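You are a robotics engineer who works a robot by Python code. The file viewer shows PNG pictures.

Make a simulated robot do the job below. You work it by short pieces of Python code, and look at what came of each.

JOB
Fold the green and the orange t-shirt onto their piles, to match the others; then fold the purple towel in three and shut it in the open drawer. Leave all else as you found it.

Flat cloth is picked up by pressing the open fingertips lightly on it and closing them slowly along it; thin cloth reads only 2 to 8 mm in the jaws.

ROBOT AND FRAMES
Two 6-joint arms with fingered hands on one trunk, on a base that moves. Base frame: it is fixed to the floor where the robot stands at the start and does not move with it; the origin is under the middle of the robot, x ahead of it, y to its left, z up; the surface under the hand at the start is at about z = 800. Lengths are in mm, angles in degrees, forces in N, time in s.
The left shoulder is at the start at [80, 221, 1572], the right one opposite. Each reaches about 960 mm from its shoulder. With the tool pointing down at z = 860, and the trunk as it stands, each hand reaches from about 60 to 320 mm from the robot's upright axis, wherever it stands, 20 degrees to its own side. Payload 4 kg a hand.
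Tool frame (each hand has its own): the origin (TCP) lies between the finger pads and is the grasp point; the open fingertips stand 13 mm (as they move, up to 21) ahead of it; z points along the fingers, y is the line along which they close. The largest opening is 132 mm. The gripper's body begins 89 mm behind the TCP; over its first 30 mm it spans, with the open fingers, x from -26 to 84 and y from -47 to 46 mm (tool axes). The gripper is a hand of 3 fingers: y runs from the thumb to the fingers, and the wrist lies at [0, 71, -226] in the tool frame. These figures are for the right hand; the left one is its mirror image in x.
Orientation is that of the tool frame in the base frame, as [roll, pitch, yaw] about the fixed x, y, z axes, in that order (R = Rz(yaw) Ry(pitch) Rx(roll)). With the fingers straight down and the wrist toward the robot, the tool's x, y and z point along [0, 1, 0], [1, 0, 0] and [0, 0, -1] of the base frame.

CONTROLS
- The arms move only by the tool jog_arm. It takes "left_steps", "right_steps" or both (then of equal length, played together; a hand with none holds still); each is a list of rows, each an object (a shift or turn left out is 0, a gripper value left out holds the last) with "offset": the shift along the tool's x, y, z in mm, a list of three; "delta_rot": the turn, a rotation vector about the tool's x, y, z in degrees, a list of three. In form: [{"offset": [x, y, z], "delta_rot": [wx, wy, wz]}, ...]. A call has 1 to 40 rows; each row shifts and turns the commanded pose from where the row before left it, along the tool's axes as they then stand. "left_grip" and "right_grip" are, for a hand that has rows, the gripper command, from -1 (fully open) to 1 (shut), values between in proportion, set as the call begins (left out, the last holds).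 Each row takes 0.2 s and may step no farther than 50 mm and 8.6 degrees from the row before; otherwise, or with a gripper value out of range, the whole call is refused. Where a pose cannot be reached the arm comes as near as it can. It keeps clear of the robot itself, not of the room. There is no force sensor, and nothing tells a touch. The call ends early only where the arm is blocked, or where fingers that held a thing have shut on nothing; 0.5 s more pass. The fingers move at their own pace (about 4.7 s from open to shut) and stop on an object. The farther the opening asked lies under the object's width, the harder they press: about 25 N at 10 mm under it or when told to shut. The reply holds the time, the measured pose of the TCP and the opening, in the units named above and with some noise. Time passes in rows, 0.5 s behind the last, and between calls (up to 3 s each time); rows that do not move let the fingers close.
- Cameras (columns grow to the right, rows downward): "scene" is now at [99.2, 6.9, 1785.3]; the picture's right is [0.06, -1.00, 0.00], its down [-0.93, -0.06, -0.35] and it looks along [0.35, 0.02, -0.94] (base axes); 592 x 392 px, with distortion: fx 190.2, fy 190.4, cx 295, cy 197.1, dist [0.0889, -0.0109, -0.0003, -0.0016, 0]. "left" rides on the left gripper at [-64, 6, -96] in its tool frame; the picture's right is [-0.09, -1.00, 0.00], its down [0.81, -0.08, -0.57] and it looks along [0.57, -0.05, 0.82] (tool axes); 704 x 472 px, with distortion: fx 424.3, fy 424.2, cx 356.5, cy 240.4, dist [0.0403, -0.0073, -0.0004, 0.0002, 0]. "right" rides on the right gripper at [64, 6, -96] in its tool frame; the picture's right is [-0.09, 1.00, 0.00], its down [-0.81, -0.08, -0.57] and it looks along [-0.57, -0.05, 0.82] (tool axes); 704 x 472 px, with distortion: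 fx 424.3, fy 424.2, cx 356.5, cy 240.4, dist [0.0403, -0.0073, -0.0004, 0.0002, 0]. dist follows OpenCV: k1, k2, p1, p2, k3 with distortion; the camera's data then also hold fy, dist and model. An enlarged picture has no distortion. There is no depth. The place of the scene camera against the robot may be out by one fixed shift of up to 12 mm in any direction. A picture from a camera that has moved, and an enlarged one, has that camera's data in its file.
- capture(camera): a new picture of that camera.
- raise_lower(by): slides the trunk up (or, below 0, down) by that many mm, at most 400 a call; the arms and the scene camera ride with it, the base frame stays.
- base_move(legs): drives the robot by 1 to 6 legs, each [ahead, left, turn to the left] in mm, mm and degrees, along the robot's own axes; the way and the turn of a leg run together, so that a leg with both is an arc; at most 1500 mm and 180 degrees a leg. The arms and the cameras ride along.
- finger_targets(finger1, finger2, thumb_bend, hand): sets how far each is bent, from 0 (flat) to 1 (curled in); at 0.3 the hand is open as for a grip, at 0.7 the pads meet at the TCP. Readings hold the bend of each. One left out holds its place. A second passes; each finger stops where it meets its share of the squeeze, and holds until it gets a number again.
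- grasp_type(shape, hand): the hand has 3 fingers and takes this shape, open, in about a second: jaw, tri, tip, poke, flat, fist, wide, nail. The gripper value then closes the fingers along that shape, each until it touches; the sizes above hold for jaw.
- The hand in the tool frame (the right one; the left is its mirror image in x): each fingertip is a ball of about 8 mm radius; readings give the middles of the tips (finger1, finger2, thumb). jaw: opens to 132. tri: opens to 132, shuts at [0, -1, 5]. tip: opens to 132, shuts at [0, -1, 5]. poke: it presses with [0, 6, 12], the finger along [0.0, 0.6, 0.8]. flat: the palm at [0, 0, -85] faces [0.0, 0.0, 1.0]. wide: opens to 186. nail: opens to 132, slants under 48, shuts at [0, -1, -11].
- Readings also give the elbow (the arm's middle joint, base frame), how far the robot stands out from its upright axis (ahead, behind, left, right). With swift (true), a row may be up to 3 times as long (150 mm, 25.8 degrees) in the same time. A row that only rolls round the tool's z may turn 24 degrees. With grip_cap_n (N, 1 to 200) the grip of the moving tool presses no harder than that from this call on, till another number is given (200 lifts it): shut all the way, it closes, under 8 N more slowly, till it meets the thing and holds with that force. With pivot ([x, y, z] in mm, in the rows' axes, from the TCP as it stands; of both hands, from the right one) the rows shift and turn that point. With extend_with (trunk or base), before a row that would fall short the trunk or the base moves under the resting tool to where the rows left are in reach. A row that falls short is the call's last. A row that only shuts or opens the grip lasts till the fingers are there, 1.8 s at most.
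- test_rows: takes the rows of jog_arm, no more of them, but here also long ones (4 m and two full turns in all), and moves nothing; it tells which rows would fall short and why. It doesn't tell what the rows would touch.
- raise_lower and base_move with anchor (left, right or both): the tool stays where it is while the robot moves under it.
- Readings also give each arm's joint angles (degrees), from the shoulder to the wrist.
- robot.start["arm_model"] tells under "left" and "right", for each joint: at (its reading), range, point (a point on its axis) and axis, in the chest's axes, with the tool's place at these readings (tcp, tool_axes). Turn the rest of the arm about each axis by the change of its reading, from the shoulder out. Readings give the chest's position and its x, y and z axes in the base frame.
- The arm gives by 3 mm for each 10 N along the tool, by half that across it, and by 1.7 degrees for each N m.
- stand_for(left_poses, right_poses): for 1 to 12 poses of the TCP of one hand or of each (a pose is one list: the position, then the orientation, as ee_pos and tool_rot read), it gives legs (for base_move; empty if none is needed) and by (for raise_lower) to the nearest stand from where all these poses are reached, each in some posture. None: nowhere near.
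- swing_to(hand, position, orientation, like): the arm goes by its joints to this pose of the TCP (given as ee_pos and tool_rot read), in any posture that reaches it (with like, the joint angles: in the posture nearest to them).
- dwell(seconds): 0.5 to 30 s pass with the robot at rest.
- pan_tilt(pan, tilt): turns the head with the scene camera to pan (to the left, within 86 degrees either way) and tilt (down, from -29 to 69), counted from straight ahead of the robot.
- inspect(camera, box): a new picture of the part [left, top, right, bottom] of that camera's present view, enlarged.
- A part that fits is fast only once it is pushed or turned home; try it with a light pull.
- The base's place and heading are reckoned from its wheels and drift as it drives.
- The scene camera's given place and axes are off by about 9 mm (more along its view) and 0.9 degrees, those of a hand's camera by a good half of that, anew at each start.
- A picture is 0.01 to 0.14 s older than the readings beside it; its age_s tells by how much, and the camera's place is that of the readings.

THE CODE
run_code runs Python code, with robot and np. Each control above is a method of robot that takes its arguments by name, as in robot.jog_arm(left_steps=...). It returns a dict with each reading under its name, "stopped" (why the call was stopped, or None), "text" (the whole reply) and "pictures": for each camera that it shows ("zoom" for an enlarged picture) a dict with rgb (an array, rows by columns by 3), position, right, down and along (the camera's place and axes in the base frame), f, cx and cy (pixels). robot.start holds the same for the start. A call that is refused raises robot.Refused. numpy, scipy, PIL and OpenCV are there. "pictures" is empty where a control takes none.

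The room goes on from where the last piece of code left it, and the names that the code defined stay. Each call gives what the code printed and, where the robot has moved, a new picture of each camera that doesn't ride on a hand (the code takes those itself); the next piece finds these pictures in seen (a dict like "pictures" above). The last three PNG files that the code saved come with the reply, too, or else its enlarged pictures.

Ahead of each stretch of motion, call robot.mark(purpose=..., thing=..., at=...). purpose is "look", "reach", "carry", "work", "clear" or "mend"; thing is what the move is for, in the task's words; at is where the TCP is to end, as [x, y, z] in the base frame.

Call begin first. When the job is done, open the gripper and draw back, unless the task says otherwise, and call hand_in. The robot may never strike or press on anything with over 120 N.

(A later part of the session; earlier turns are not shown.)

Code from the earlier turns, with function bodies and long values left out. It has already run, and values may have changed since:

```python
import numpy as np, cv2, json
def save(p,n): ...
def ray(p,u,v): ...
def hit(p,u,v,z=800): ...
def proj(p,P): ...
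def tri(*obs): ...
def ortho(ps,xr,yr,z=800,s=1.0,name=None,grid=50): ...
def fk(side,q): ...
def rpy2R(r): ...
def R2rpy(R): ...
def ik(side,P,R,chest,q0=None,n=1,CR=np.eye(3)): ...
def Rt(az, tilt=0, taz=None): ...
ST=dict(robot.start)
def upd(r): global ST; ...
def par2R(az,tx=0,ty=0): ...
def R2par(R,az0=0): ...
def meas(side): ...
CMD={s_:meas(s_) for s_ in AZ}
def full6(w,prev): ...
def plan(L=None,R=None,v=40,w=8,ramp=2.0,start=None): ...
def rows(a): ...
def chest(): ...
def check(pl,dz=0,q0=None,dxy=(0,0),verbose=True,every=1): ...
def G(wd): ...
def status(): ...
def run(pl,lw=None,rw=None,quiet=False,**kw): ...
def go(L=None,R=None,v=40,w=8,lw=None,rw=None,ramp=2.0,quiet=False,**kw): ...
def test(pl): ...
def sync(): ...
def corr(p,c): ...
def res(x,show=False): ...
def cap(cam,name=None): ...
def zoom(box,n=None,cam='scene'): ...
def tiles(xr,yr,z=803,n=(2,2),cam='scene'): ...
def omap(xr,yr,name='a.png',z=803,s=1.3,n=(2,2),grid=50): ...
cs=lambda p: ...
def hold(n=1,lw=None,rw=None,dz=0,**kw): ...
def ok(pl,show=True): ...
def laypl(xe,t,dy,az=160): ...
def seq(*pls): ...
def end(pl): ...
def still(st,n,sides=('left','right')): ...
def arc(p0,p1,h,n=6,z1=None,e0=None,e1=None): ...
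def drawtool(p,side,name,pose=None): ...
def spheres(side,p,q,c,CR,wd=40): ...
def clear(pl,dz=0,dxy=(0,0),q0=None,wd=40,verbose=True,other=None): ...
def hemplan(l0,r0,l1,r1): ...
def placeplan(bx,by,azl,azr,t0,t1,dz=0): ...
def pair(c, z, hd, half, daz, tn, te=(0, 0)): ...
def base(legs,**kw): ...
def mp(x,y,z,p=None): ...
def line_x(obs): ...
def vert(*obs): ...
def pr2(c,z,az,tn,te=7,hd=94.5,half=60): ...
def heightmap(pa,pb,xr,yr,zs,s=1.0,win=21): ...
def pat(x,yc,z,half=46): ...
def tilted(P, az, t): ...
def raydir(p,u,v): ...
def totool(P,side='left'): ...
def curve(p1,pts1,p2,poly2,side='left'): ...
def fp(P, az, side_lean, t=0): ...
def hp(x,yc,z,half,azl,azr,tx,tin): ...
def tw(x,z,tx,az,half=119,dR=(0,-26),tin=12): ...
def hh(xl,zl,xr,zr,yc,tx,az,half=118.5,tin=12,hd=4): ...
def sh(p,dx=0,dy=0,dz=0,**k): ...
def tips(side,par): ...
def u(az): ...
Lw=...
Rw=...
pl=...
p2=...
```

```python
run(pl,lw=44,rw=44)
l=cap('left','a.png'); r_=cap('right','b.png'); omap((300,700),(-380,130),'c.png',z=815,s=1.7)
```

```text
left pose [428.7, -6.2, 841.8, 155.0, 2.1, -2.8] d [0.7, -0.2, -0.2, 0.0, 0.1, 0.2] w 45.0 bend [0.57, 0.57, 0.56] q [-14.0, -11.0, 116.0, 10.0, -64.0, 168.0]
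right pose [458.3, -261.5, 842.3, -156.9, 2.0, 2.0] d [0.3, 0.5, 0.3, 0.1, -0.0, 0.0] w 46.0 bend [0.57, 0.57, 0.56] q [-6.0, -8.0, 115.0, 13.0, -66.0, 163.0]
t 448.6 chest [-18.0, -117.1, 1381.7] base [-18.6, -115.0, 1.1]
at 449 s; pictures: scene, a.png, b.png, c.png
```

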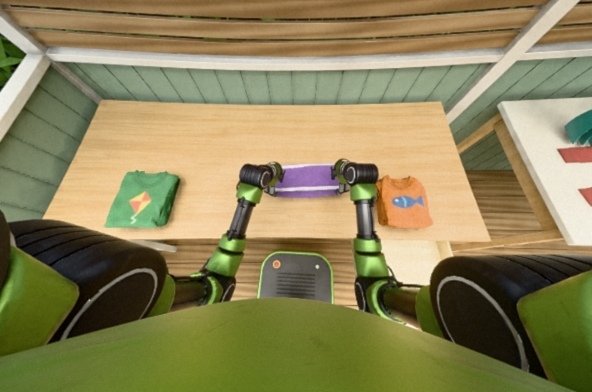

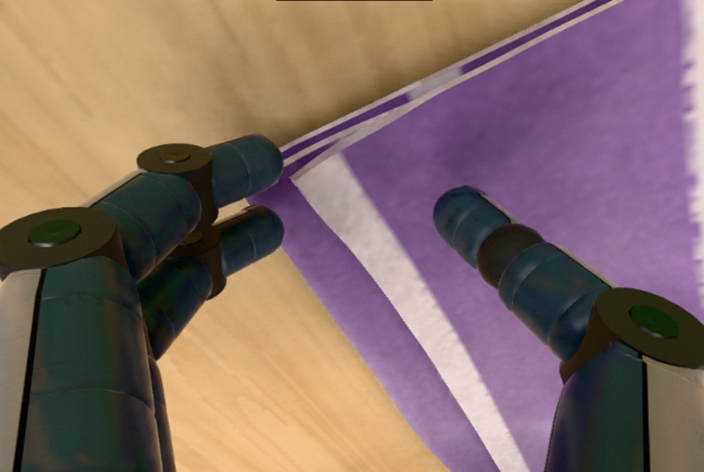

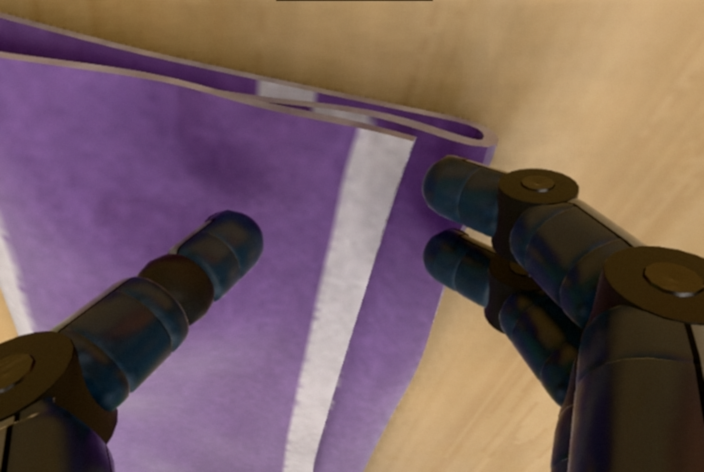

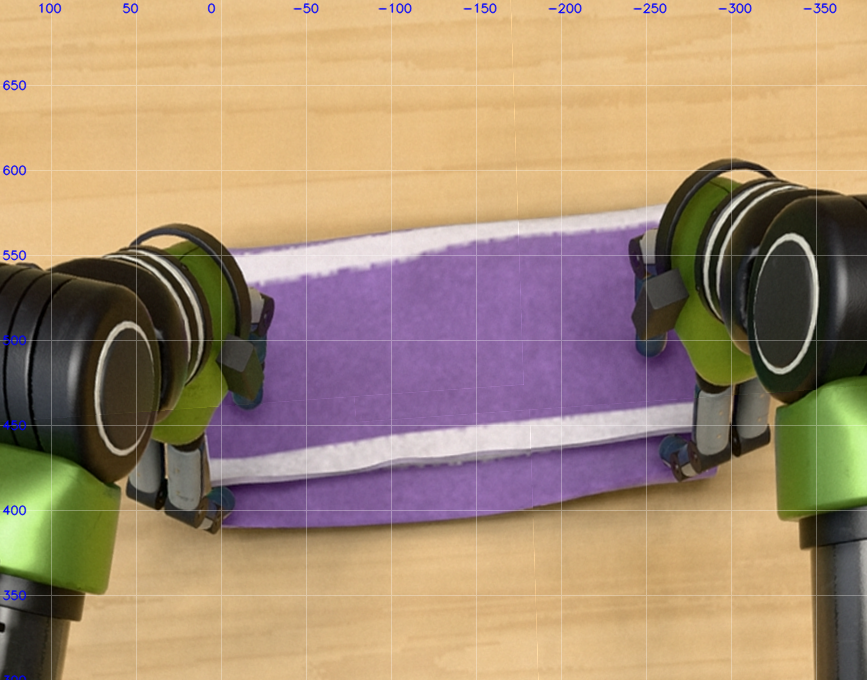

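```python
EL=np.array([476,12.5]); ER=np.array([504,-283.]); HD=5.5
def endpose(E,az,h,t,thin=54,zt=823,dz=0):
    # thumb centre fixed 'thin' mm inside the edge at height zt
    th=np.r_[E-u(az)*thin,zt+dz]; p=tilted((0,0,0),az,t); R_=par2R(*p[3:])
    return tilted(th-R_@np.array([0,-h,4.]),az,t)
GL=endpose(EL,90+HD,33,11.5); GR=endpose(ER,-90+HD,33,11.5); print(np.round(GL,1),np.round(GR,1))
pl=plan([[440,-6,860,140,2,-4],sh(GL,0,0,32)],[[472,-262,860,-140,1,4],sh(GR,0,0,32)],v=20,w=8)
print(len(pl['left']),ok(pl)); _=clear(pl,verbose=2,wd=50)
robot.mark(purpose="reach",thing="purple towel",at=[490,-135,820])
if ok(pl): run(pl,lw=50,rw=50)
l=cap('left','a.png'); r_=cap('right','b.png'); omap((300,700),(-380,130),'c.png',z=815,s=1.7)
```

```text
[478.   -8.3 820.3  95.5   1.1 -11.4] [ 502.  -262.2  820.3  -84.5   -1.1   11.4]
13 True
clearance 125 at row 11 of 12 parts [15, 15] ikerr 0.0 at 7
   left [-14. -10.  99.  11. -95. 104.] [ -1.   5. 116.  52. -64. 167.]
   right [  -6.   -8.   91.   12. -106.   94.] [  6.  11. 114.  53. -65. 164.]
left pose [478.6, -8.2, 851.8, 95.5, 1.0, -11.6] d [0.6, 0.1, -0.5, 0.0, -0.1, -0.1] w 50.2 bend [0.55, 0.55, 0.55] q [-1.0, 5.0, 100.0, 52.0, -95.0, 105.0]
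right pose [502.1, -261.9, 852.7, -84.5, -1.3, 11.6] d [0.1, 0.3, 0.4, -0.0, -0.2, 0.2] w 51.0 bend [0.55, 0.55, 0.54] q [6.0, 11.0, 92.0, 54.0, -106.0, 94.0]
t 451.6 chest [-16.8, -117.3, 1381.7] base [-18.6, -115.0, 1.1]
at 452 s; pictures: scene, a.png, b.png, c.png
```

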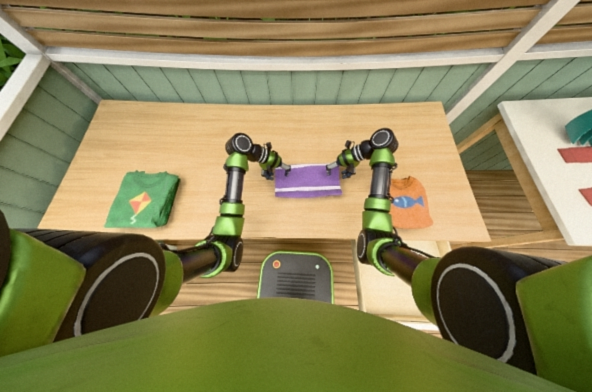

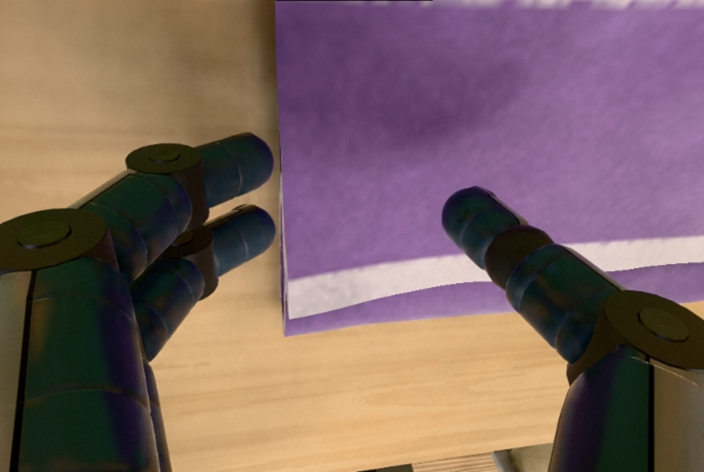

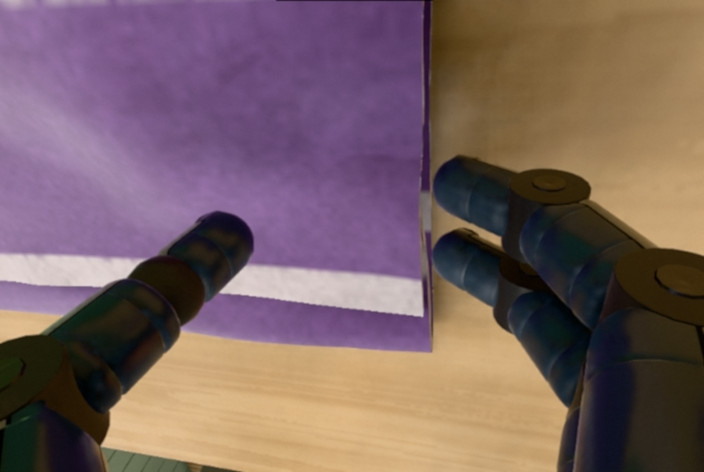

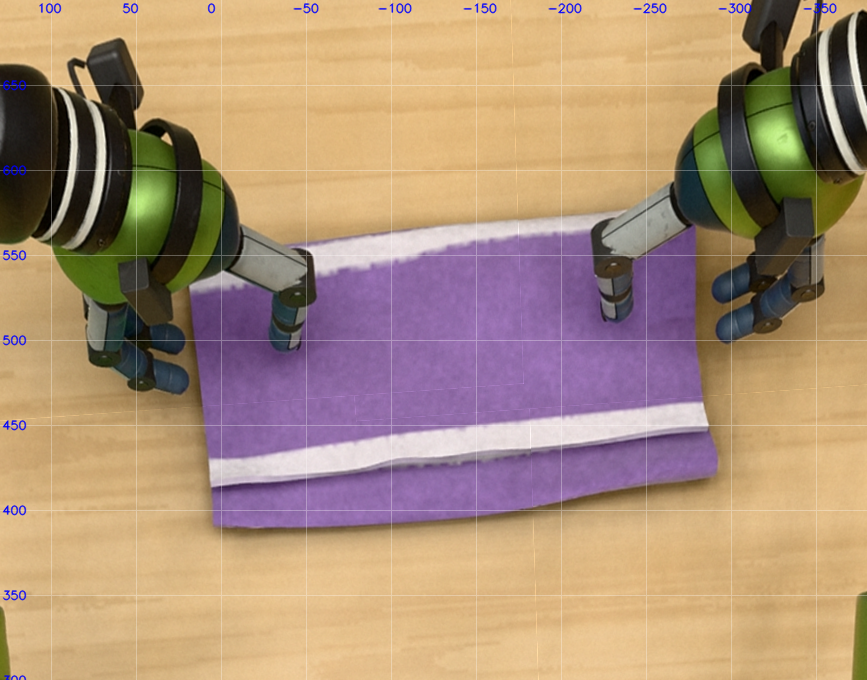

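```python
print(tri((l,288,318),mp(413.5,7,815)), tri((r_,422,316),mp(446,-287,815)))
print(tri((l,285,335),mp(390,4.5,815)), tri((r_,432,351),mp(420,-291,815)))
print('left edge',hit(l,277,100,815),hit(l,280,180,815),hit(l,278,180,803))
print('right edge top',hit(r_,422,100,817),hit(r_,421,190,817),'bottom',hit(r_,431,100,803),hit(r_,432,190,803))
def closeplan(azl,azr,tmax,sl=0,n=10):
    out={'left':[],'right':[]}
    for k in range(n+1):
        h=max(33-2.8*k,13); t=min(tmax,np.degrees(np.arcsin(13/(2*h)))) if k else 11.5
        t=max(t,11.5)
        for s_,E,az in(('left',EL,azl),('right',ER,azr)):
            p=np.array(endpose(E,az,h,t),float); p[4]+=sl*k/n; out[s_].append(p)
    return {s_:np.array(v) for s_,v in out.items()}
for azl,azr,tm,sl in((95.5,-84.5,24,0),(98,-92,22,0),(100,-95,20,4)):
    cp=closeplan(azl,azr,tm,sl); print(azl,azr,tm,sl); _=clear(cp,verbose=2,wd=20)
```

```text
(array([410.2,   4.5, 823.6]), [1.2, 1.2]) (array([ 444. , -286. ,  819.3]), [0.1, 0.1])
(array([390.2,   3.4, 815. ]), [1.1, 1.1]) (array([ 419.8, -291.6,  815.5]), [0.7, 0.7])
left edge [497.67063766  13.86406385 815.        ] [470.04798166  10.84323506 815.        ] [463.66523802  10.3896649  803.        ]
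right edge top [ 529.44463404 -277.60213726  817.        ] [ 500.00798851 -280.1179141   817.        ] bottom [ 525.12695971 -279.72661894  803.        ] [ 492.67526175 -283.62828819  803.        ]
95.5 -84.5 24 0
clearance 132 at row 8 of 10 parts [15, 15] ikerr 0.0 at 1
   left [ -1.   5.  90.  51. -92.  94.] [  2.   5.  94.  64. -90. 100.]
   right [   6.   11.   81.   52. -103.   86.] [   9.   12.   87.   64. -102.   90.]
98 -92 22 0
clearance 130 at row 8 of 10 parts [15, 15] ikerr 0.0 at 0
   left [ -1.   4.  91.  51. -90.  97.] [  2.   4.  95.  62. -88. 102.]
   right [  6.   9.  85.  52. -97.  91.] [  9.   9.  89.  62. -96.  95.]
100 -95 20 4
clearance 128 at row 8 of 10 parts [15, 15] ikerr 0.0 at 7
   left [ -1.   1.  94.  51. -88.  97.] [  1.   4.  95.  60. -83. 103.]
   right [  6.   6.  88.  52. -95.  91.] [  8.   8.  90.  60. -92.  97.]
at 452 s; pictures: none, as the robot has not moved
```

```python
EL=np.array([476,12.0]); ER=np.array([504,-282.5])
cp=closeplan(95.5,-85.5,24,0,n=10)
pl=plan([cp['left'][0].tolist()],[cp['right'][0].tolist()],v=14,ramp=1.5)
print(ok(seq(pl,cp)))
run(pl)
l0=cap('left'); r0=cap('right')
run(cp,lw=0,rw=0)
l=cap('left','a.png'); r_=cap('right','b.png'); omap((300,700),(-380,130),'c.png',z=815,s=1.7)
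print(ST['left_fingertips'],ST['right_fingertips'])
```

```text
True
left pose [478.7, -8.8, 820.8, 95.4, 1.0, -11.6] d [0.7, -0.0, 0.5, -0.1, -0.1, -0.1] w 50.2 bend [0.55, 0.55, 0.55] q [-1.0, 4.0, 95.0, 51.0, -92.0, 101.0]
right pose [502.4, -261.4, 820.5, -85.4, -0.8, 11.2] d [0.0, 0.3, 0.2, 0.1, 0.1, -0.3] w 51.0 bend [0.55, 0.55, 0.54] q [6.0, 10.0, 88.0, 52.0, -102.0, 90.0]
t 452.9 chest [-16.8, -117.2, 1381.7] base [-18.6, -115.0, 1.1]
left pose [480.1, -27.7, 821.3, 95.4, 2.1, -23.8] d [0.2, 0.6, -0.1, -0.1, -0.2, 0.1] w 4.5 bend [0.69, 0.69, 0.64] q [2.0, 4.0, 90.0, 64.0, -90.0, 95.0]
right pose [501.4, -242.2, 821.6, -85.3, -2.2, 23.9] d [0.6, -0.1, 0.2, 0.2, -0.3, -0.0] w 0.0 bend [0.7, 0.7, 0.68] q [9.0, 11.0, 82.0, 64.0, -103.0, 87.0]
t 455.5 chest [-16.9, -117.1, 1381.7] base [-18.6, -115.0, 1.1]
[[-12.1, 9.7, 7.0], [11.8, 8.2, 6.9], [-0.2, -20.8, 5.1]] [[11.2, 7.8, 7.0], [-12.4, 6.9, 6.0], [-0.3, -14.0, 4.7]]
at 456 s; pictures: scene, a.png, b.png, c.png
```

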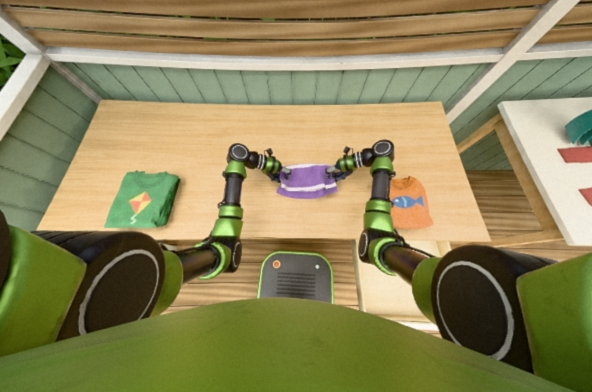

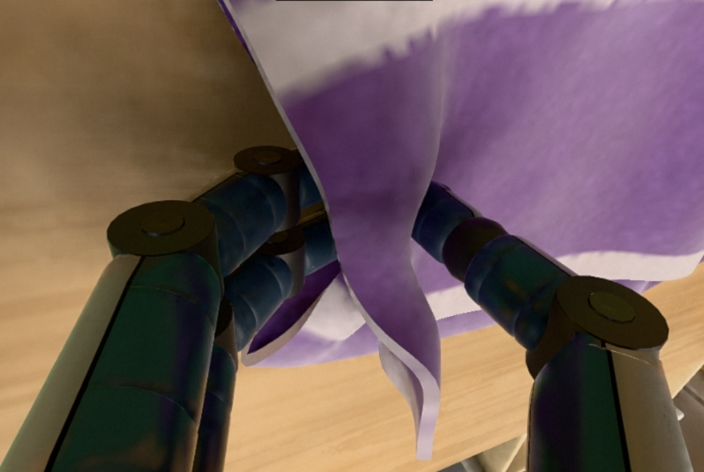

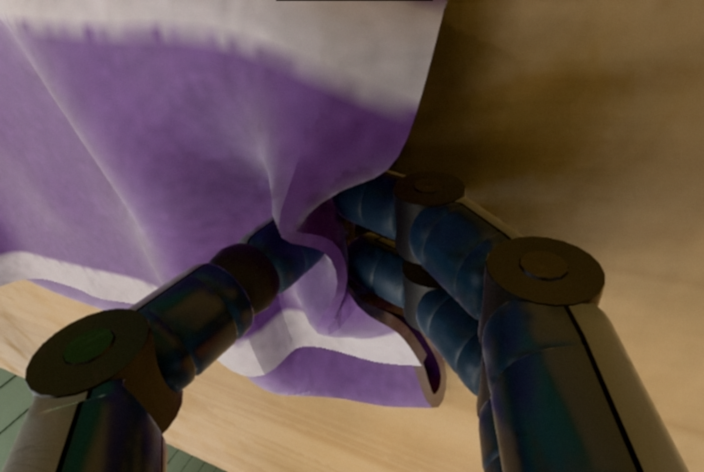

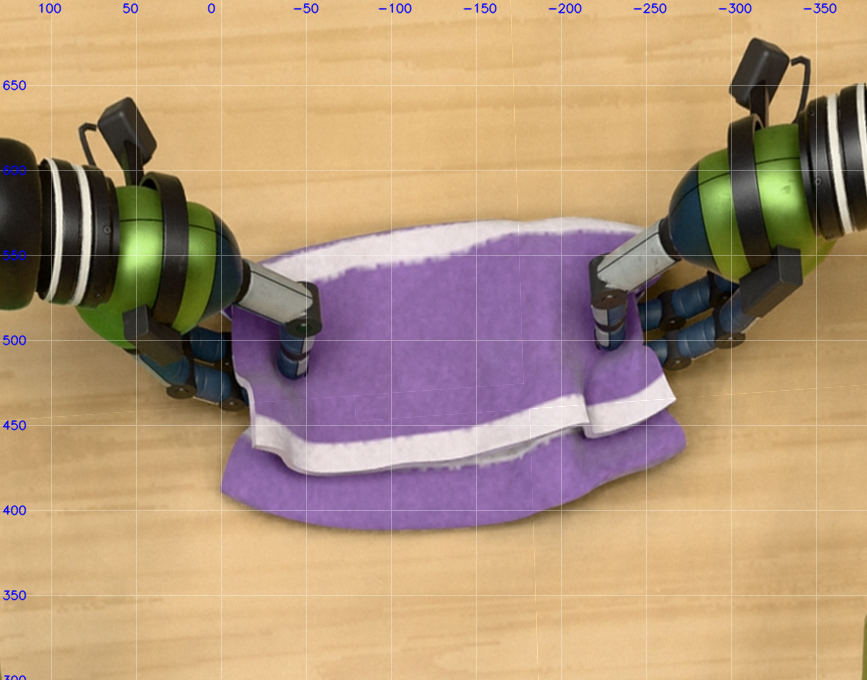

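```python
robot.mark(purpose="carry",thing="purple towel",at=[490,-135,960])
L0=CMD['left'].copy(); R0=CMD['right'].copy()
pl=plan([tilted(L0[:3]+[0,2,45],95.5,24)],[tilted(R0[:3]+[0,-2,45],-85.5,24)],v=14,ramp=1.5)
print(ok(pl)); run(pl)
l=cap('left','a.png'); r_=cap('right','b.png'); zs=zoom([258,146,358,212],'c.png')
print(ST['left_fingertips'],ST['right_fingertips'])
```

```text
True
left pose [480.4, -26.3, 865.8, 95.4, 2.1, -23.7] d [0.5, 0.0, -0.6, -0.1, -0.2, 0.2] w 5.0 bend [0.72, 0.71, 0.65] q [2.0, 4.0, 98.0, 64.0, -94.0, 102.0]
right pose [501.4, -243.6, 866.2, -85.3, -2.2, 23.9] d [0.6, 0.5, -0.2, 0.2, -0.3, -0.0] w 0.0 bend [0.71, 0.7, 0.68] q [9.0, 11.0, 89.0, 66.0, -106.0, 94.0]
t 457.8 chest [-16.6, -117.2, 1381.7] base [-18.6, -115.0, 1.1]
[[-12.0, 4.3, 5.3], [12.1, 3.9, 5.9], [-0.4, -14.6, 3.0]] [[12.5, 4.9, 6.6], [-11.5, 6.4, 6.3], [-0.1, -12.9, 4.1]]
at 458 s; pictures: scene, a.png, b.png, c.png
```

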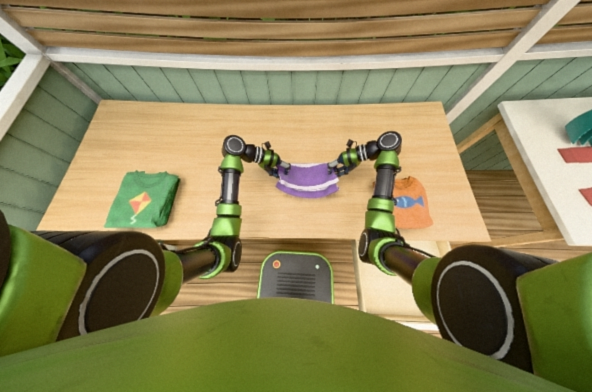

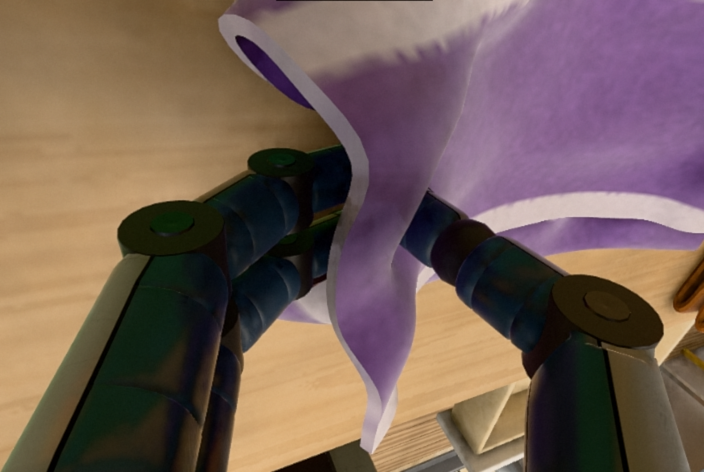

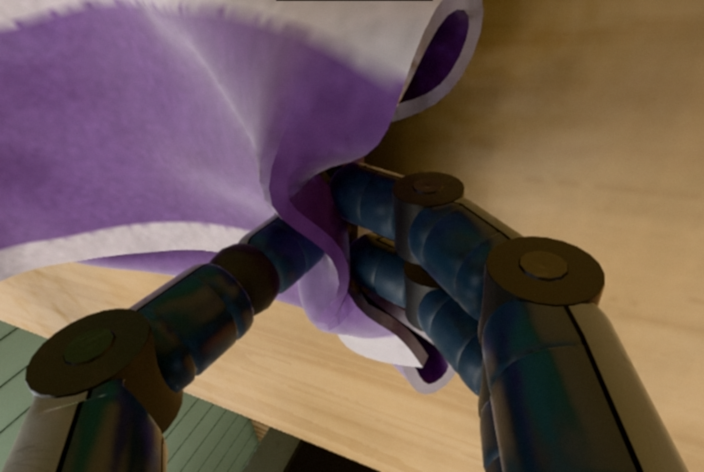

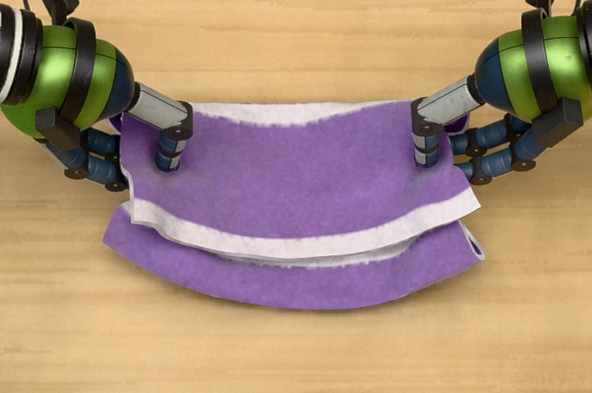

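```python
pl=plan([tilted([480,-24,965],98,20)],[tilted([501,-246,965],-90,20)],v=20,ramp=2)
print(ok(pl)); _=clear(pl,verbose=2,wd=0); run(pl)
l=cap('left','a.png'); r_=cap('right','b.png'); zs=zoom([250,130,362,212],'c.png')
print(ST['left_fingertips'],ST['right_fingertips'])
```

```text
True
clearance 152 at row 7 of 7 parts [15, 15] ikerr 0.0 at 3
   left [   1.    5.   97.   61. -100.  101.] [  2.   8. 112.  64. -93. 119.]
   right [   8.   11.   89.   65. -109.   94.] [   9.   13.  105.   66. -105.  112.]
left pose [481.1, -23.8, 964.6, 97.9, 2.6, -20.1] d [1.1, 0.2, -0.4, -0.1, -0.2, -0.3] w 4.8 bend [0.71, 0.71, 0.65] q [1.0, 8.0, 112.0, 61.0, -100.0, 119.0]
right pose [501.8, -245.2, 964.9, -90.0, -0.1, 20.3] d [0.8, 0.8, -0.1, -0.0, -0.1, 0.3] w 0.0 bend [0.71, 0.7, 0.68] q [8.0, 13.0, 106.0, 66.0, -109.0, 112.0]
t 459.8 chest [-16.5, -117.2, 1381.7] base [-18.6, -115.0, 1.1]
[[-12.0, 4.3, 5.3], [12.1, 3.9, 5.9], [-0.4, -14.6, 3.0]] [[12.5, 4.9, 6.6], [-11.5, 6.4, 6.3], [-0.5, -12.5, 3.6]]
at 460 s; pictures: scene, a.png, b.png, c.png
```

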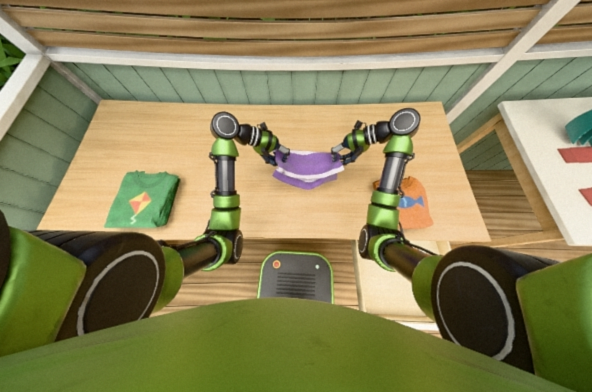

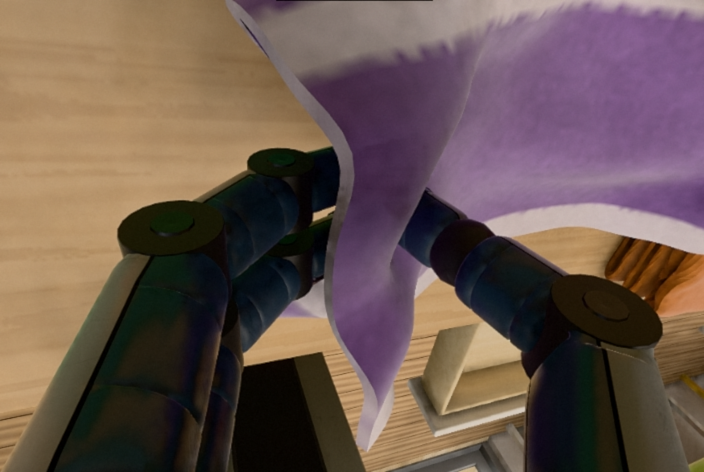

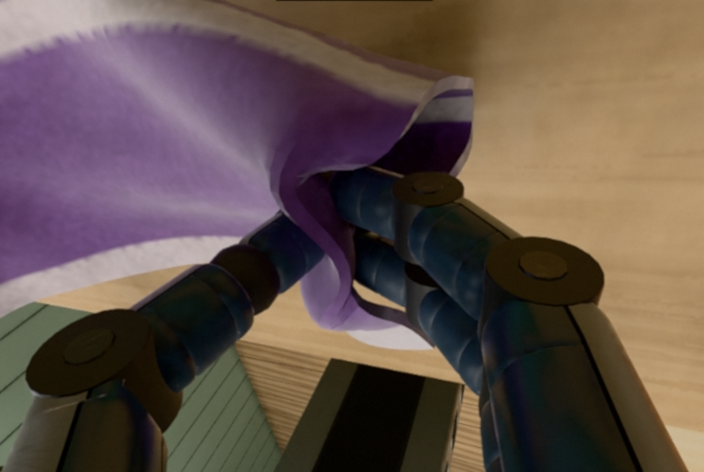

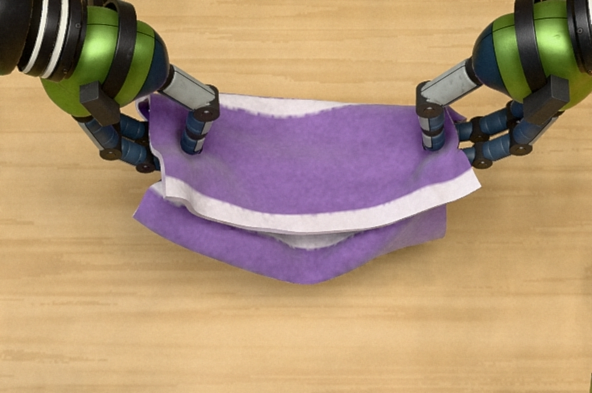

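```python
print(tri((zs,133,216),(l,279,315)))
for nm,(a,b) in dict(nearmid=(310,283),nearR=(445,237),flapmid=(310,232),farmid=(310,100)).items():
    print(nm,[hit(zs,a,b,z).round() for z in (950,930,910,890,870)])
print(tri((zs,481,187),(r_,432,346)),tri((zs,165,196),(l,368,452)))
```

```text
(array([427.4,  -3.4, 948.2]), [7.7, 7.7])
nearmid [array([ 376., -139.,  950.]), array([ 385., -140.,  930.]), array([ 394., -141.,  910.]), array([ 403., -141.,  890.]), array([ 412., -142.,  870.])]
nearR [array([ 423., -243.,  950.]), array([ 433., -247.,  930.]), array([ 444., -250.,  910.]), array([ 454., -254.,  890.]), array([ 464., -258.,  870.])]
flapmid [array([ 420., -137.,  950.]), array([ 430., -138.,  930.]), array([ 440., -138.,  910.]), array([ 450., -139.,  890.]), array([ 461., -140.,  870.])]
farmid [array([ 543., -131.,  950.]), array([ 557., -132.,  930.]), array([ 571., -132.,  910.]), array([ 585., -133.,  890.]), array([ 599., -133.,  870.])]
(array([ 463.2, -269. ,  961. ]), [0.2, 0.2]) (array([418., -28., 998.]), [1.3, 1.3])
at 460 s; pictures: none, as the robot has not moved
```

```python
pl=plan([tilted([481,-23,1012],101,18)],[tilted([500,-247,1012],-96,18)],v=20,ramp=1.5)
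print(ok(pl)); _=clear(pl,verbose=2,wd=0)
robot.mark(purpose="carry",thing="purple towel",at=[110,-572,1012])
run(pl,quiet=True)
base([[-389,-433,0]])
l=cap('left','a.png'); zs=zoom([230,110,380,230],'b.png'); omap((-150,400),(-880,-280),'c.png',z=745,s=1.4)
```

```text
True
clearance 152 at row 3 of 4 parts [15, 15] ikerr 0.0 at 3
   left [  -0.    8.  112.   59. -102.  119.] [   1.   11.  117.   61. -100.  128.]
   right [   7.   13.  105.   63. -109.  112.] [   8.   14.  113.   65. -109.  123.]
left pose [95.4, -467.2, 1010.8, 101.6, 3.6, -17.8] d [0.0, 0.0, 0.0, 0.0, 0.0, 0.0] w 4.8 bend [0.71, 0.71, 0.65] q [-0.0, 11.0, 118.0, 59.0, -102.0, 128.0]
right pose [116.2, -690.7, 1011.5, -95.7, 1.7, 17.9] d [0.0, 0.0, 0.0, 0.0, 0.0, 0.0] w 0.0 bend [0.71, 0.7, 0.68] q [8.0, 14.0, 114.0, 64.0, -109.0, 123.0]
t 464.6 chest [-402.1, -565.2, 1381.7] base [-406.4, -566.5, 1.4]
at 465 s; pictures: scene, a.png, b.png, c.png
```

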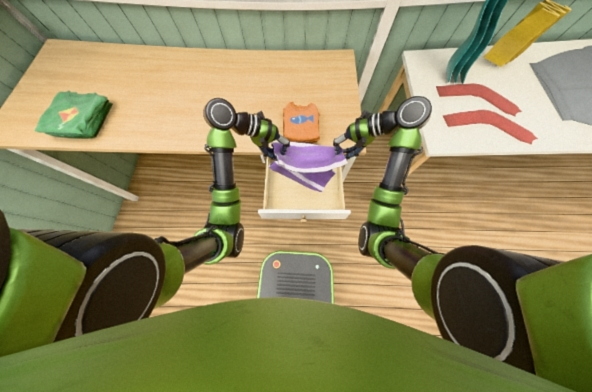

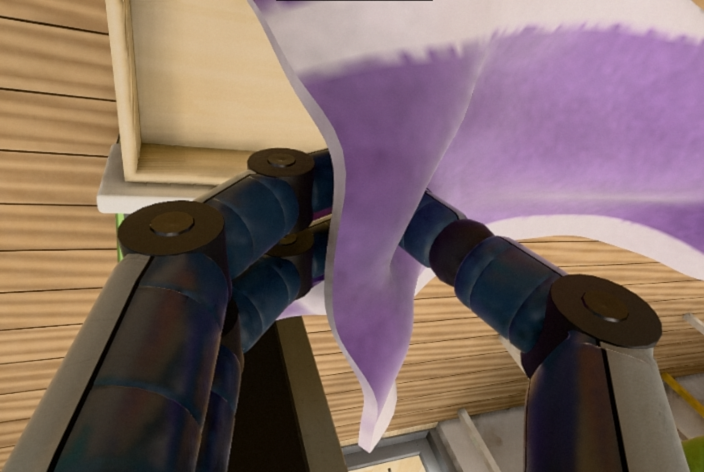

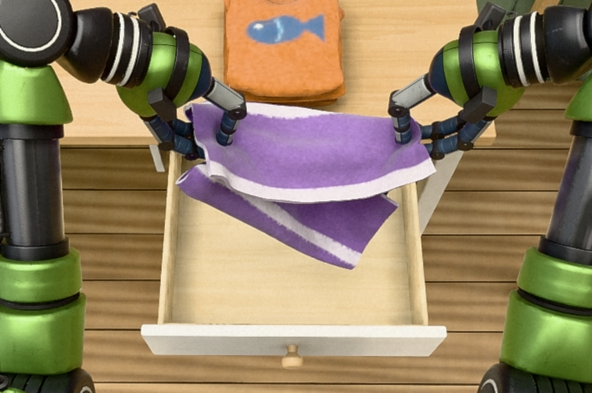

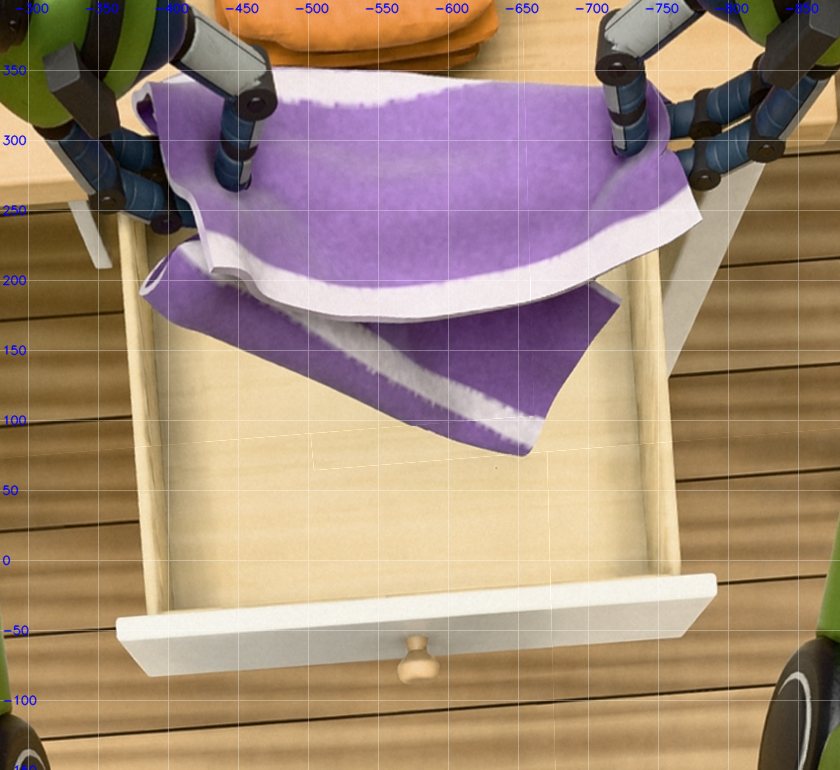

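```python
r_=cap('right','a.png'); zs=zoom([265,135,355,197],'b.png'); l=cap('left','c.png')
```

```text
at 466 s; pictures: a.png, b.png, c.png
```

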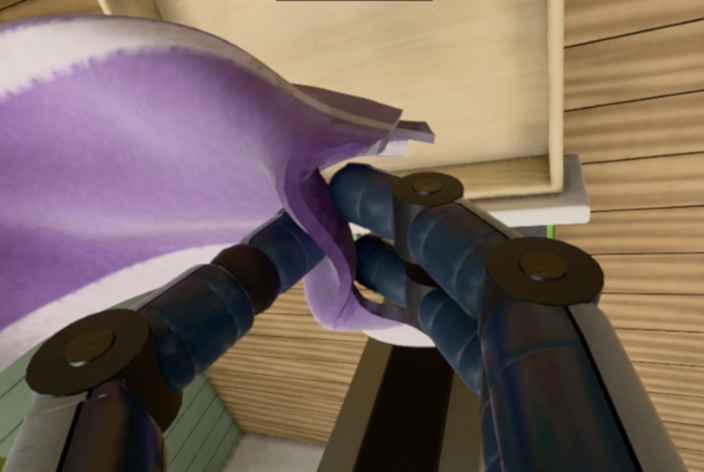

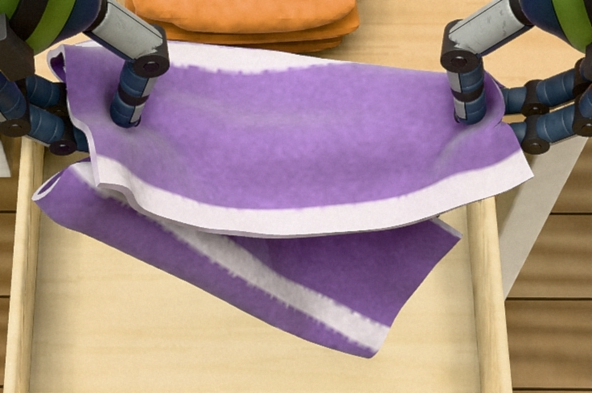

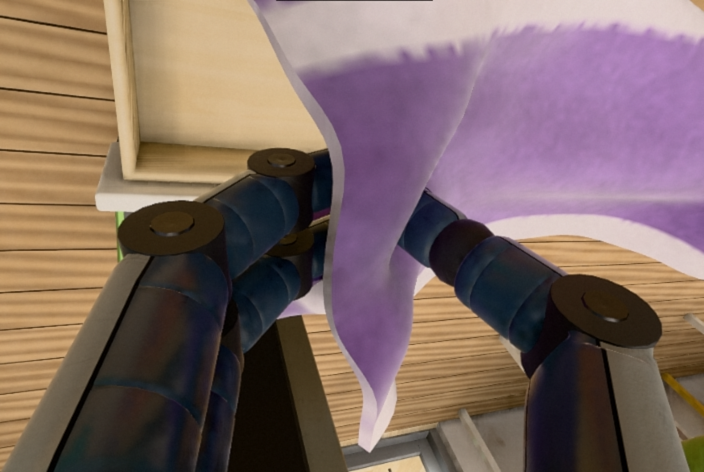

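```python
zr=zoom([270,60,460,190],'a.png','right')
for a in ((460,238),(373,357),(388,327),(436,217)):
    for b in ((433,139),(427,123),(402,111),(405,150),(380,152)):
        t=tri((zs,*a),(r_,*b))
        if t[1][0]<6: print(a,b,t)
```

```text
(460, 238) (433, 139) (array([  96.4, -694.7,  896.4]), [0.4, 0.4])
(460, 238) (427, 123) (array([ 101.3, -693.5,  889.7]), [2.3, 2.3])
(460, 238) (405, 150) (array([  93.3, -687.8,  906.4]), [5.3, 5.3])
(373, 357) (427, 123) (array([  61.4, -659.6,  768.2]), [5.3, 5.3])
(373, 357) (402, 111) (array([  67.5, -650. ,  765.7]), [5.7, 5.7])
(373, 357) (405, 150) (array([  50.3, -651.9,  798.1]), [0.5, 0.5])
(388, 327) (427, 123) (array([  72.2, -666.3,  799.1]), [5.4, 5.4])
(388, 327) (402, 111) (array([  77.9, -657.6,  796.8]), [4.6, 4.6])
(388, 327) (405, 150) (array([  61.9, -659.1,  825.2]), [1.0, 1.0])
(436, 217) (402, 111) (array([ 111.3, -679.7,  894.7]), [1.0, 1.0])
(436, 217) (405, 150) (array([  99.6, -680.2,  912.1]), [4.7, 4.7])
(436, 217) (380, 152) (array([  99.2, -674.5,  917.1]), [0.8, 0.8])
at 466 s; pictures: a.png
```

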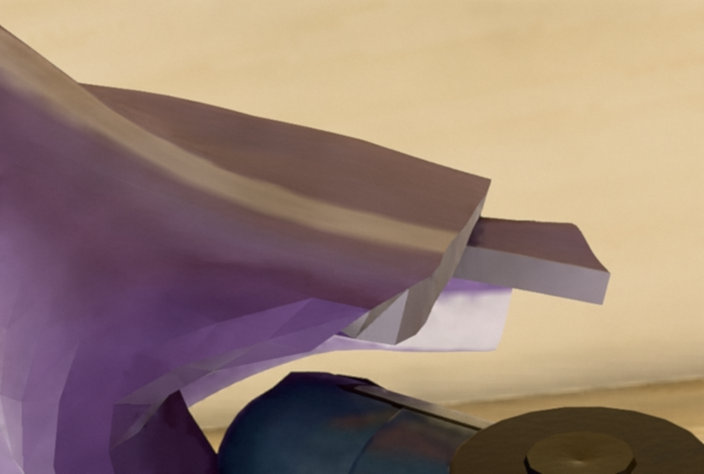

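```python
b=ST['robot x, y, heading']; print(b)
def hq(x,yc,z,azl,azr,tx,tin,half=112,hd=4):
    e=u(90+hd); return [x+half*e[0],yc+half*e[1],z,azl,tx,-tin],[x-half*e[0],yc-half*e[1],z,azr,tx,tin]
for X,azl,azr,tx in((135,125,-120,15),(135,118,-112,20),(150,115,-110,15),(120,130,-125,10)):
    W=[hq(120,-579,1110,(101+azl)/2+3,(-96+azr)/2-3,tx/2+2,18),hq(X,-579,1235,azl,azr,tx,18)]
    pl=plan([w[0] for w in W],[w[1] for w in W],v=30)
    print(X,azl,azr,tx,ok(pl)); _=clear(pl,verbose=2,wd=0)
```

```text
[-406.4, -566.5, 1.4]
135 125 -120 15 True
clearance 152 at row 0 of 10 parts [15, 15] ikerr 0.0 at 6
   left [  -2.   11.  117.   49. -107.  128.] [   0.   34.  131.   59. -101.  165.]
   right [   6.   14.  113.   56. -109.  123.] [   7.   35.  129.   63. -105.  161.]
135 118 -112 20 True
clearance 152 at row 0 of 10 parts [15, 15] ikerr 0.0 at 6
   left [  -1.   11.  117.   52. -105.  128.] [   0.   32.  133.   59. -101.  157.]
   right [   7.   14.  113.   59. -109.  123.] [   7.   33.  131.   63. -105.  152.]
150 115 -110 15 True
clearance 152 at row 0 of 10 parts [15, 15] ikerr 0.0 at 4
   left [  -1.   11.  117.   55. -108.  128.] [   0.   36.  127.   59. -102.  157.]
   right [   7.   14.  113.   61. -110.  123.] [   7.   37.  126.   63. -106.  153.]
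left hand would fall short: row 10 (row 10: joint 6 at its end (1 is at the shoulder); short by 5.0 mm and 0.0 degrees; another posture of the arm reaches the last pose; with extend_with the robot looks for a place from which the rows are in reach)
120 130 -125 10 False
clearance 152 at row 0 of 10 parts [15, 15] ikerr 3.9 at 10
   left [  -2.   11.  117.   47. -111.  128.] [   0.   35.  131.   59. -101.  172.]
   right [   6.   14.  113.   55. -112.  123.] [   7.   36.  130.   63. -105.  169.]
at 466 s; pictures: scene
```

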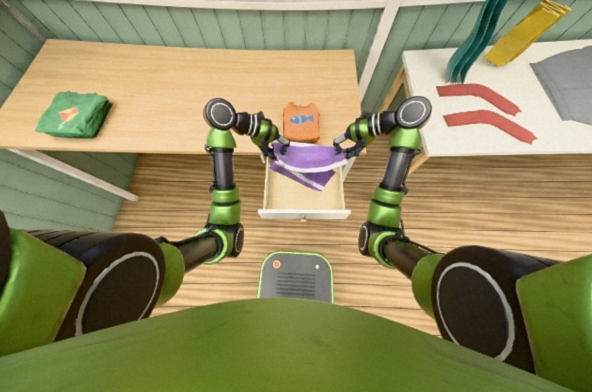

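```python
robot.mark(purpose="mend",thing="purple towel",at=[335,-138,1235])
W=[hq(124,-579,1110,110,-105,9,18),hq(150,-579,1235,115,-110,15,18)]
pl=plan([w[0] for w in W],[w[1] for w in W],v=30); print(ok(pl))
run(pl,quiet=True)
base([[195,436,0]])
l=cap('left','a.png'); r_=cap('right','b.png'); zs=zoom([220,30,390,190],'c.png')
```

```text
True
left pose [324.4, -24.2, 1235.7, 115.0, 14.9, -18.0] d [0.0, 0.0, 0.0, 0.0, 0.0, 0.0] w 4.5 bend [0.72, 0.71, 0.65] q [-1.0, 36.0, 127.0, 55.0, -108.0, 158.0]
right pose [339.9, -246.9, 1235.5, -109.8, 15.0, 18.1] d [0.0, 0.0, 0.0, 0.0, 0.0, 0.0] w 0.0 bend [0.71, 0.7, 0.68] q [7.0, 37.0, 125.0, 63.0, -110.0, 153.0]
t 471.7 chest [-218.9, -121.8, 1381.7] base [-224.2, -120.2, 1.7]
at 472 s; pictures: scene, a.png, b.png, c.png
```

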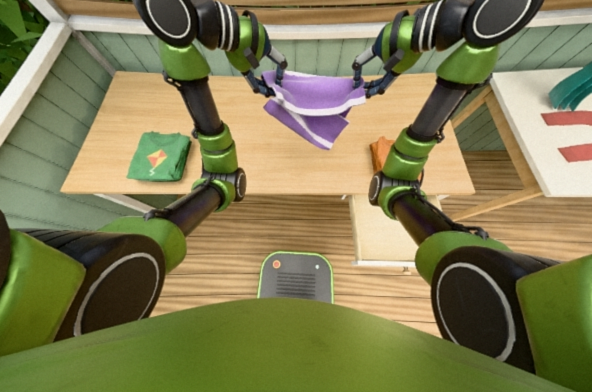

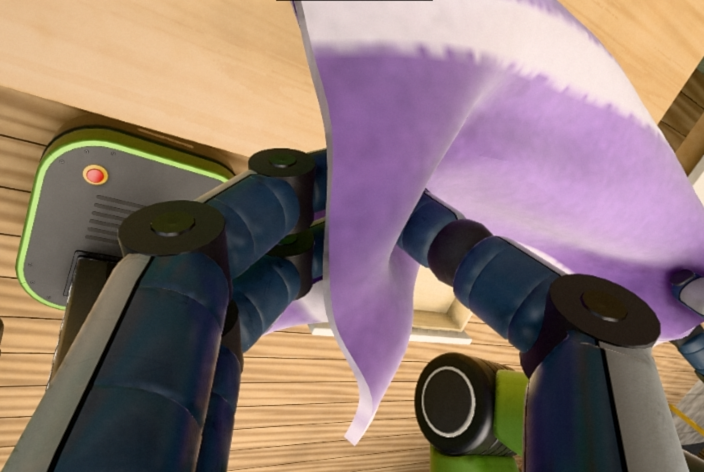

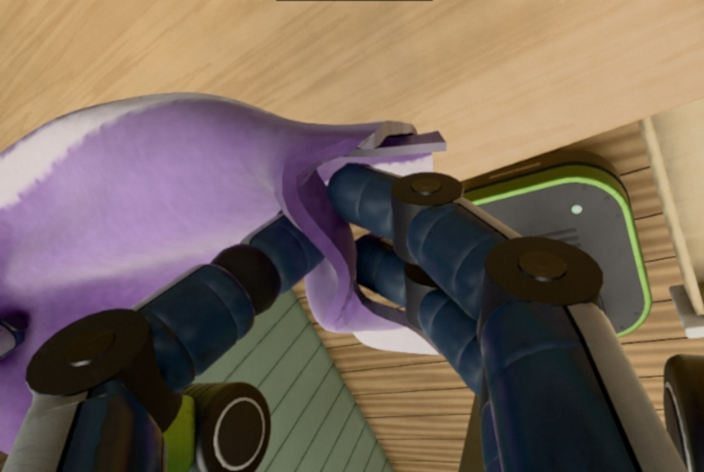

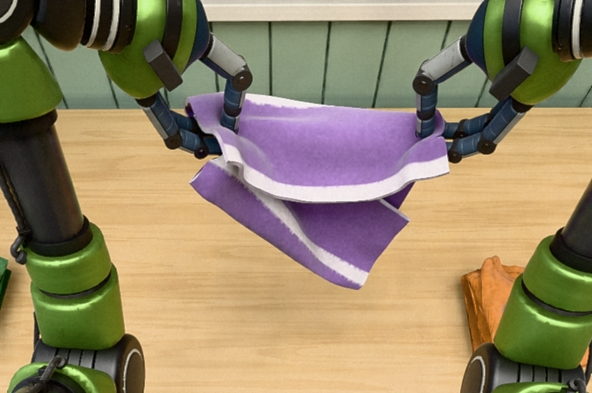

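```python
robot.mark(purpose="mend",thing="purple towel",at=CMD['left'][:3].round().tolist())
r=upd(robot.finger_targets(finger1=0.60,hand='left')); print(ST['left_bend'],ST['left_fingertips'])
l=cap('left','a.png'); zs=zoom([235,50,335,140],'b.png')
```

```text
[0.6, 0.71, 0.67] [[-12.0, 24.1, 5.7], [11.3, 4.5, 6.5], [0.2, -11.1, 1.3]]
at 473 s; pictures: scene, a.png, b.png
```

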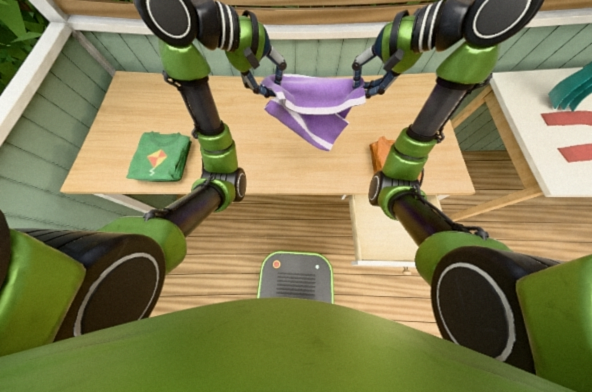

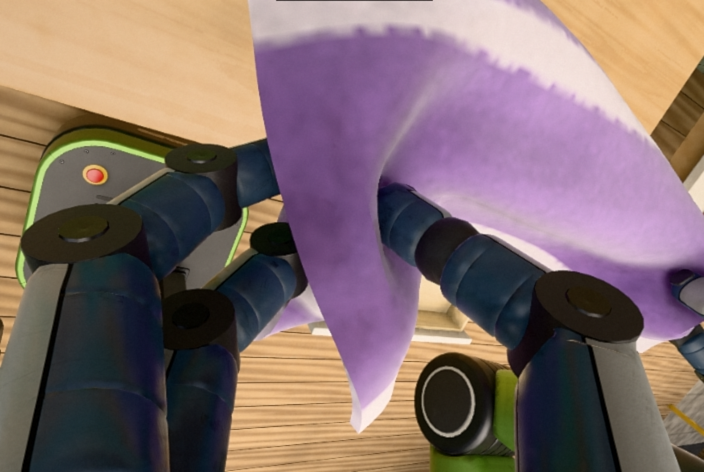

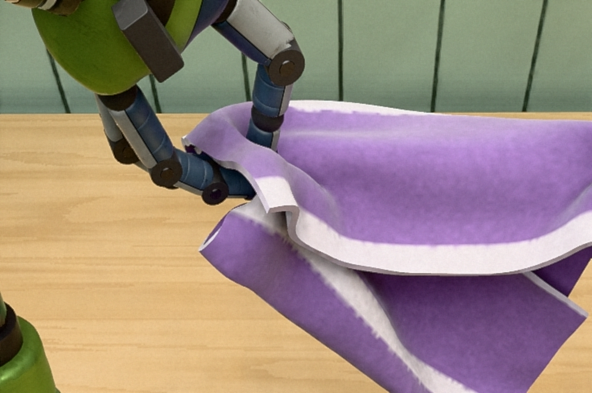

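```python
r=upd(robot.finger_targets(finger1=0.75,hand='left')); print(ST['left_bend'],ST['left_fingertips'])
l=cap('left','c.png')
r=upd(robot.finger_targets(finger2=0.60,hand='left')); print(ST['left_bend'],ST['left_fingertips'])
l=cap('left','a.png'); zs=zoom([220,30,390,190],'b.png')
```

```text
[0.7, 0.7, 0.67] [[-12.6, 9.1, 3.0], [12.2, 6.2, 7.5], [-0.8, -11.3, 3.3]]
[0.68, 0.6, 0.79] [[-12.0, 12.5, 3.5], [11.6, 23.8, 5.1], [-0.4, -5.2, 0.1]]
at 476 s; pictures: scene, c.png, a.png, b.png
```

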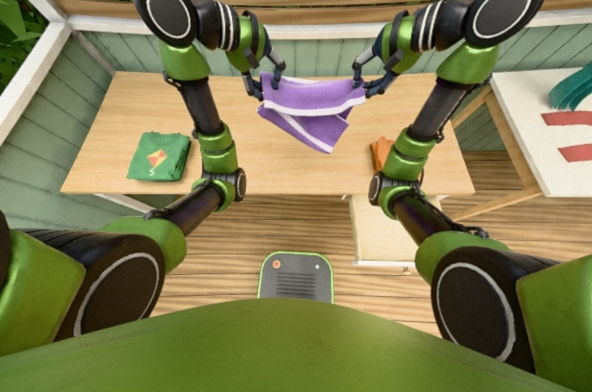

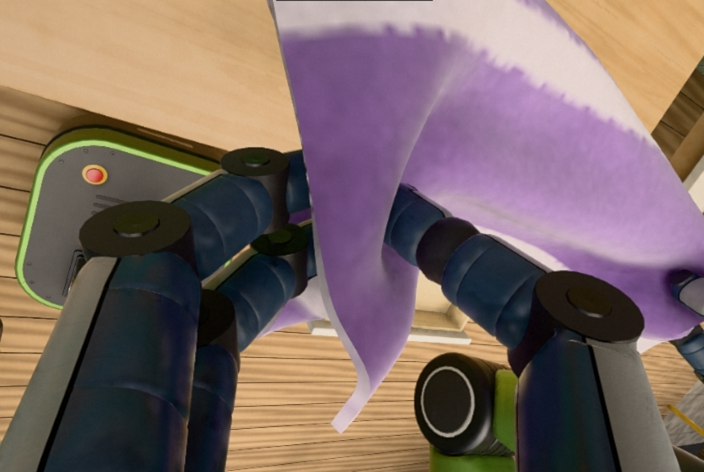

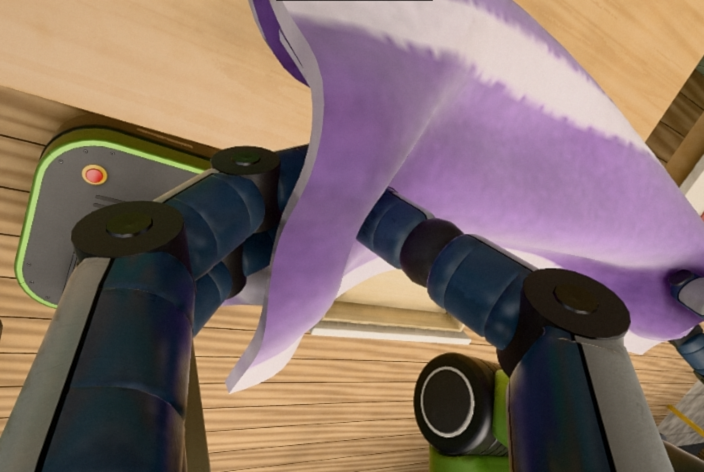

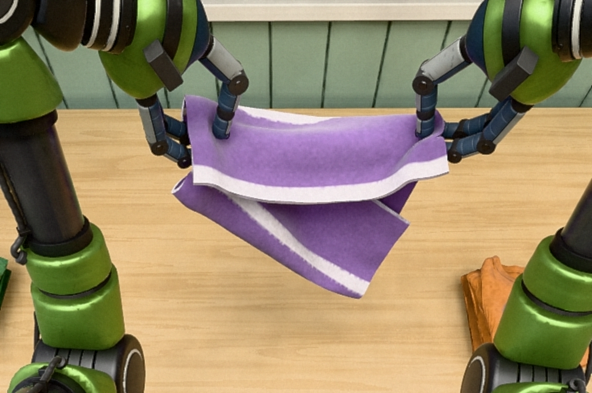

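```python
zl=zoom([180,110,400,330],'c.png','left')
r=upd(robot.finger_targets(finger2=0.75,hand='left')); print(ST['left_bend'],ST['left_fingertips'])
r=upd(robot.finger_targets(finger1=0.59,hand='left')); print(ST['left_bend'],ST['left_fingertips'])
l=cap('left','a.png'); zs=zoom([220,30,390,190],'b.png')
```

```text
[0.68, 0.67, 0.69] [[-12.0, 12.5, 3.5], [12.2, 13.3, 5.0], [-0.1, -5.5, 0.2]]
[0.59, 0.67, 0.8] [[-12.4, 25.7, 5.1], [12.2, 13.3, 5.0], [-0.4, -4.0, 0.0]]
at 478 s; pictures: scene, c.png, a.png, b.png
```

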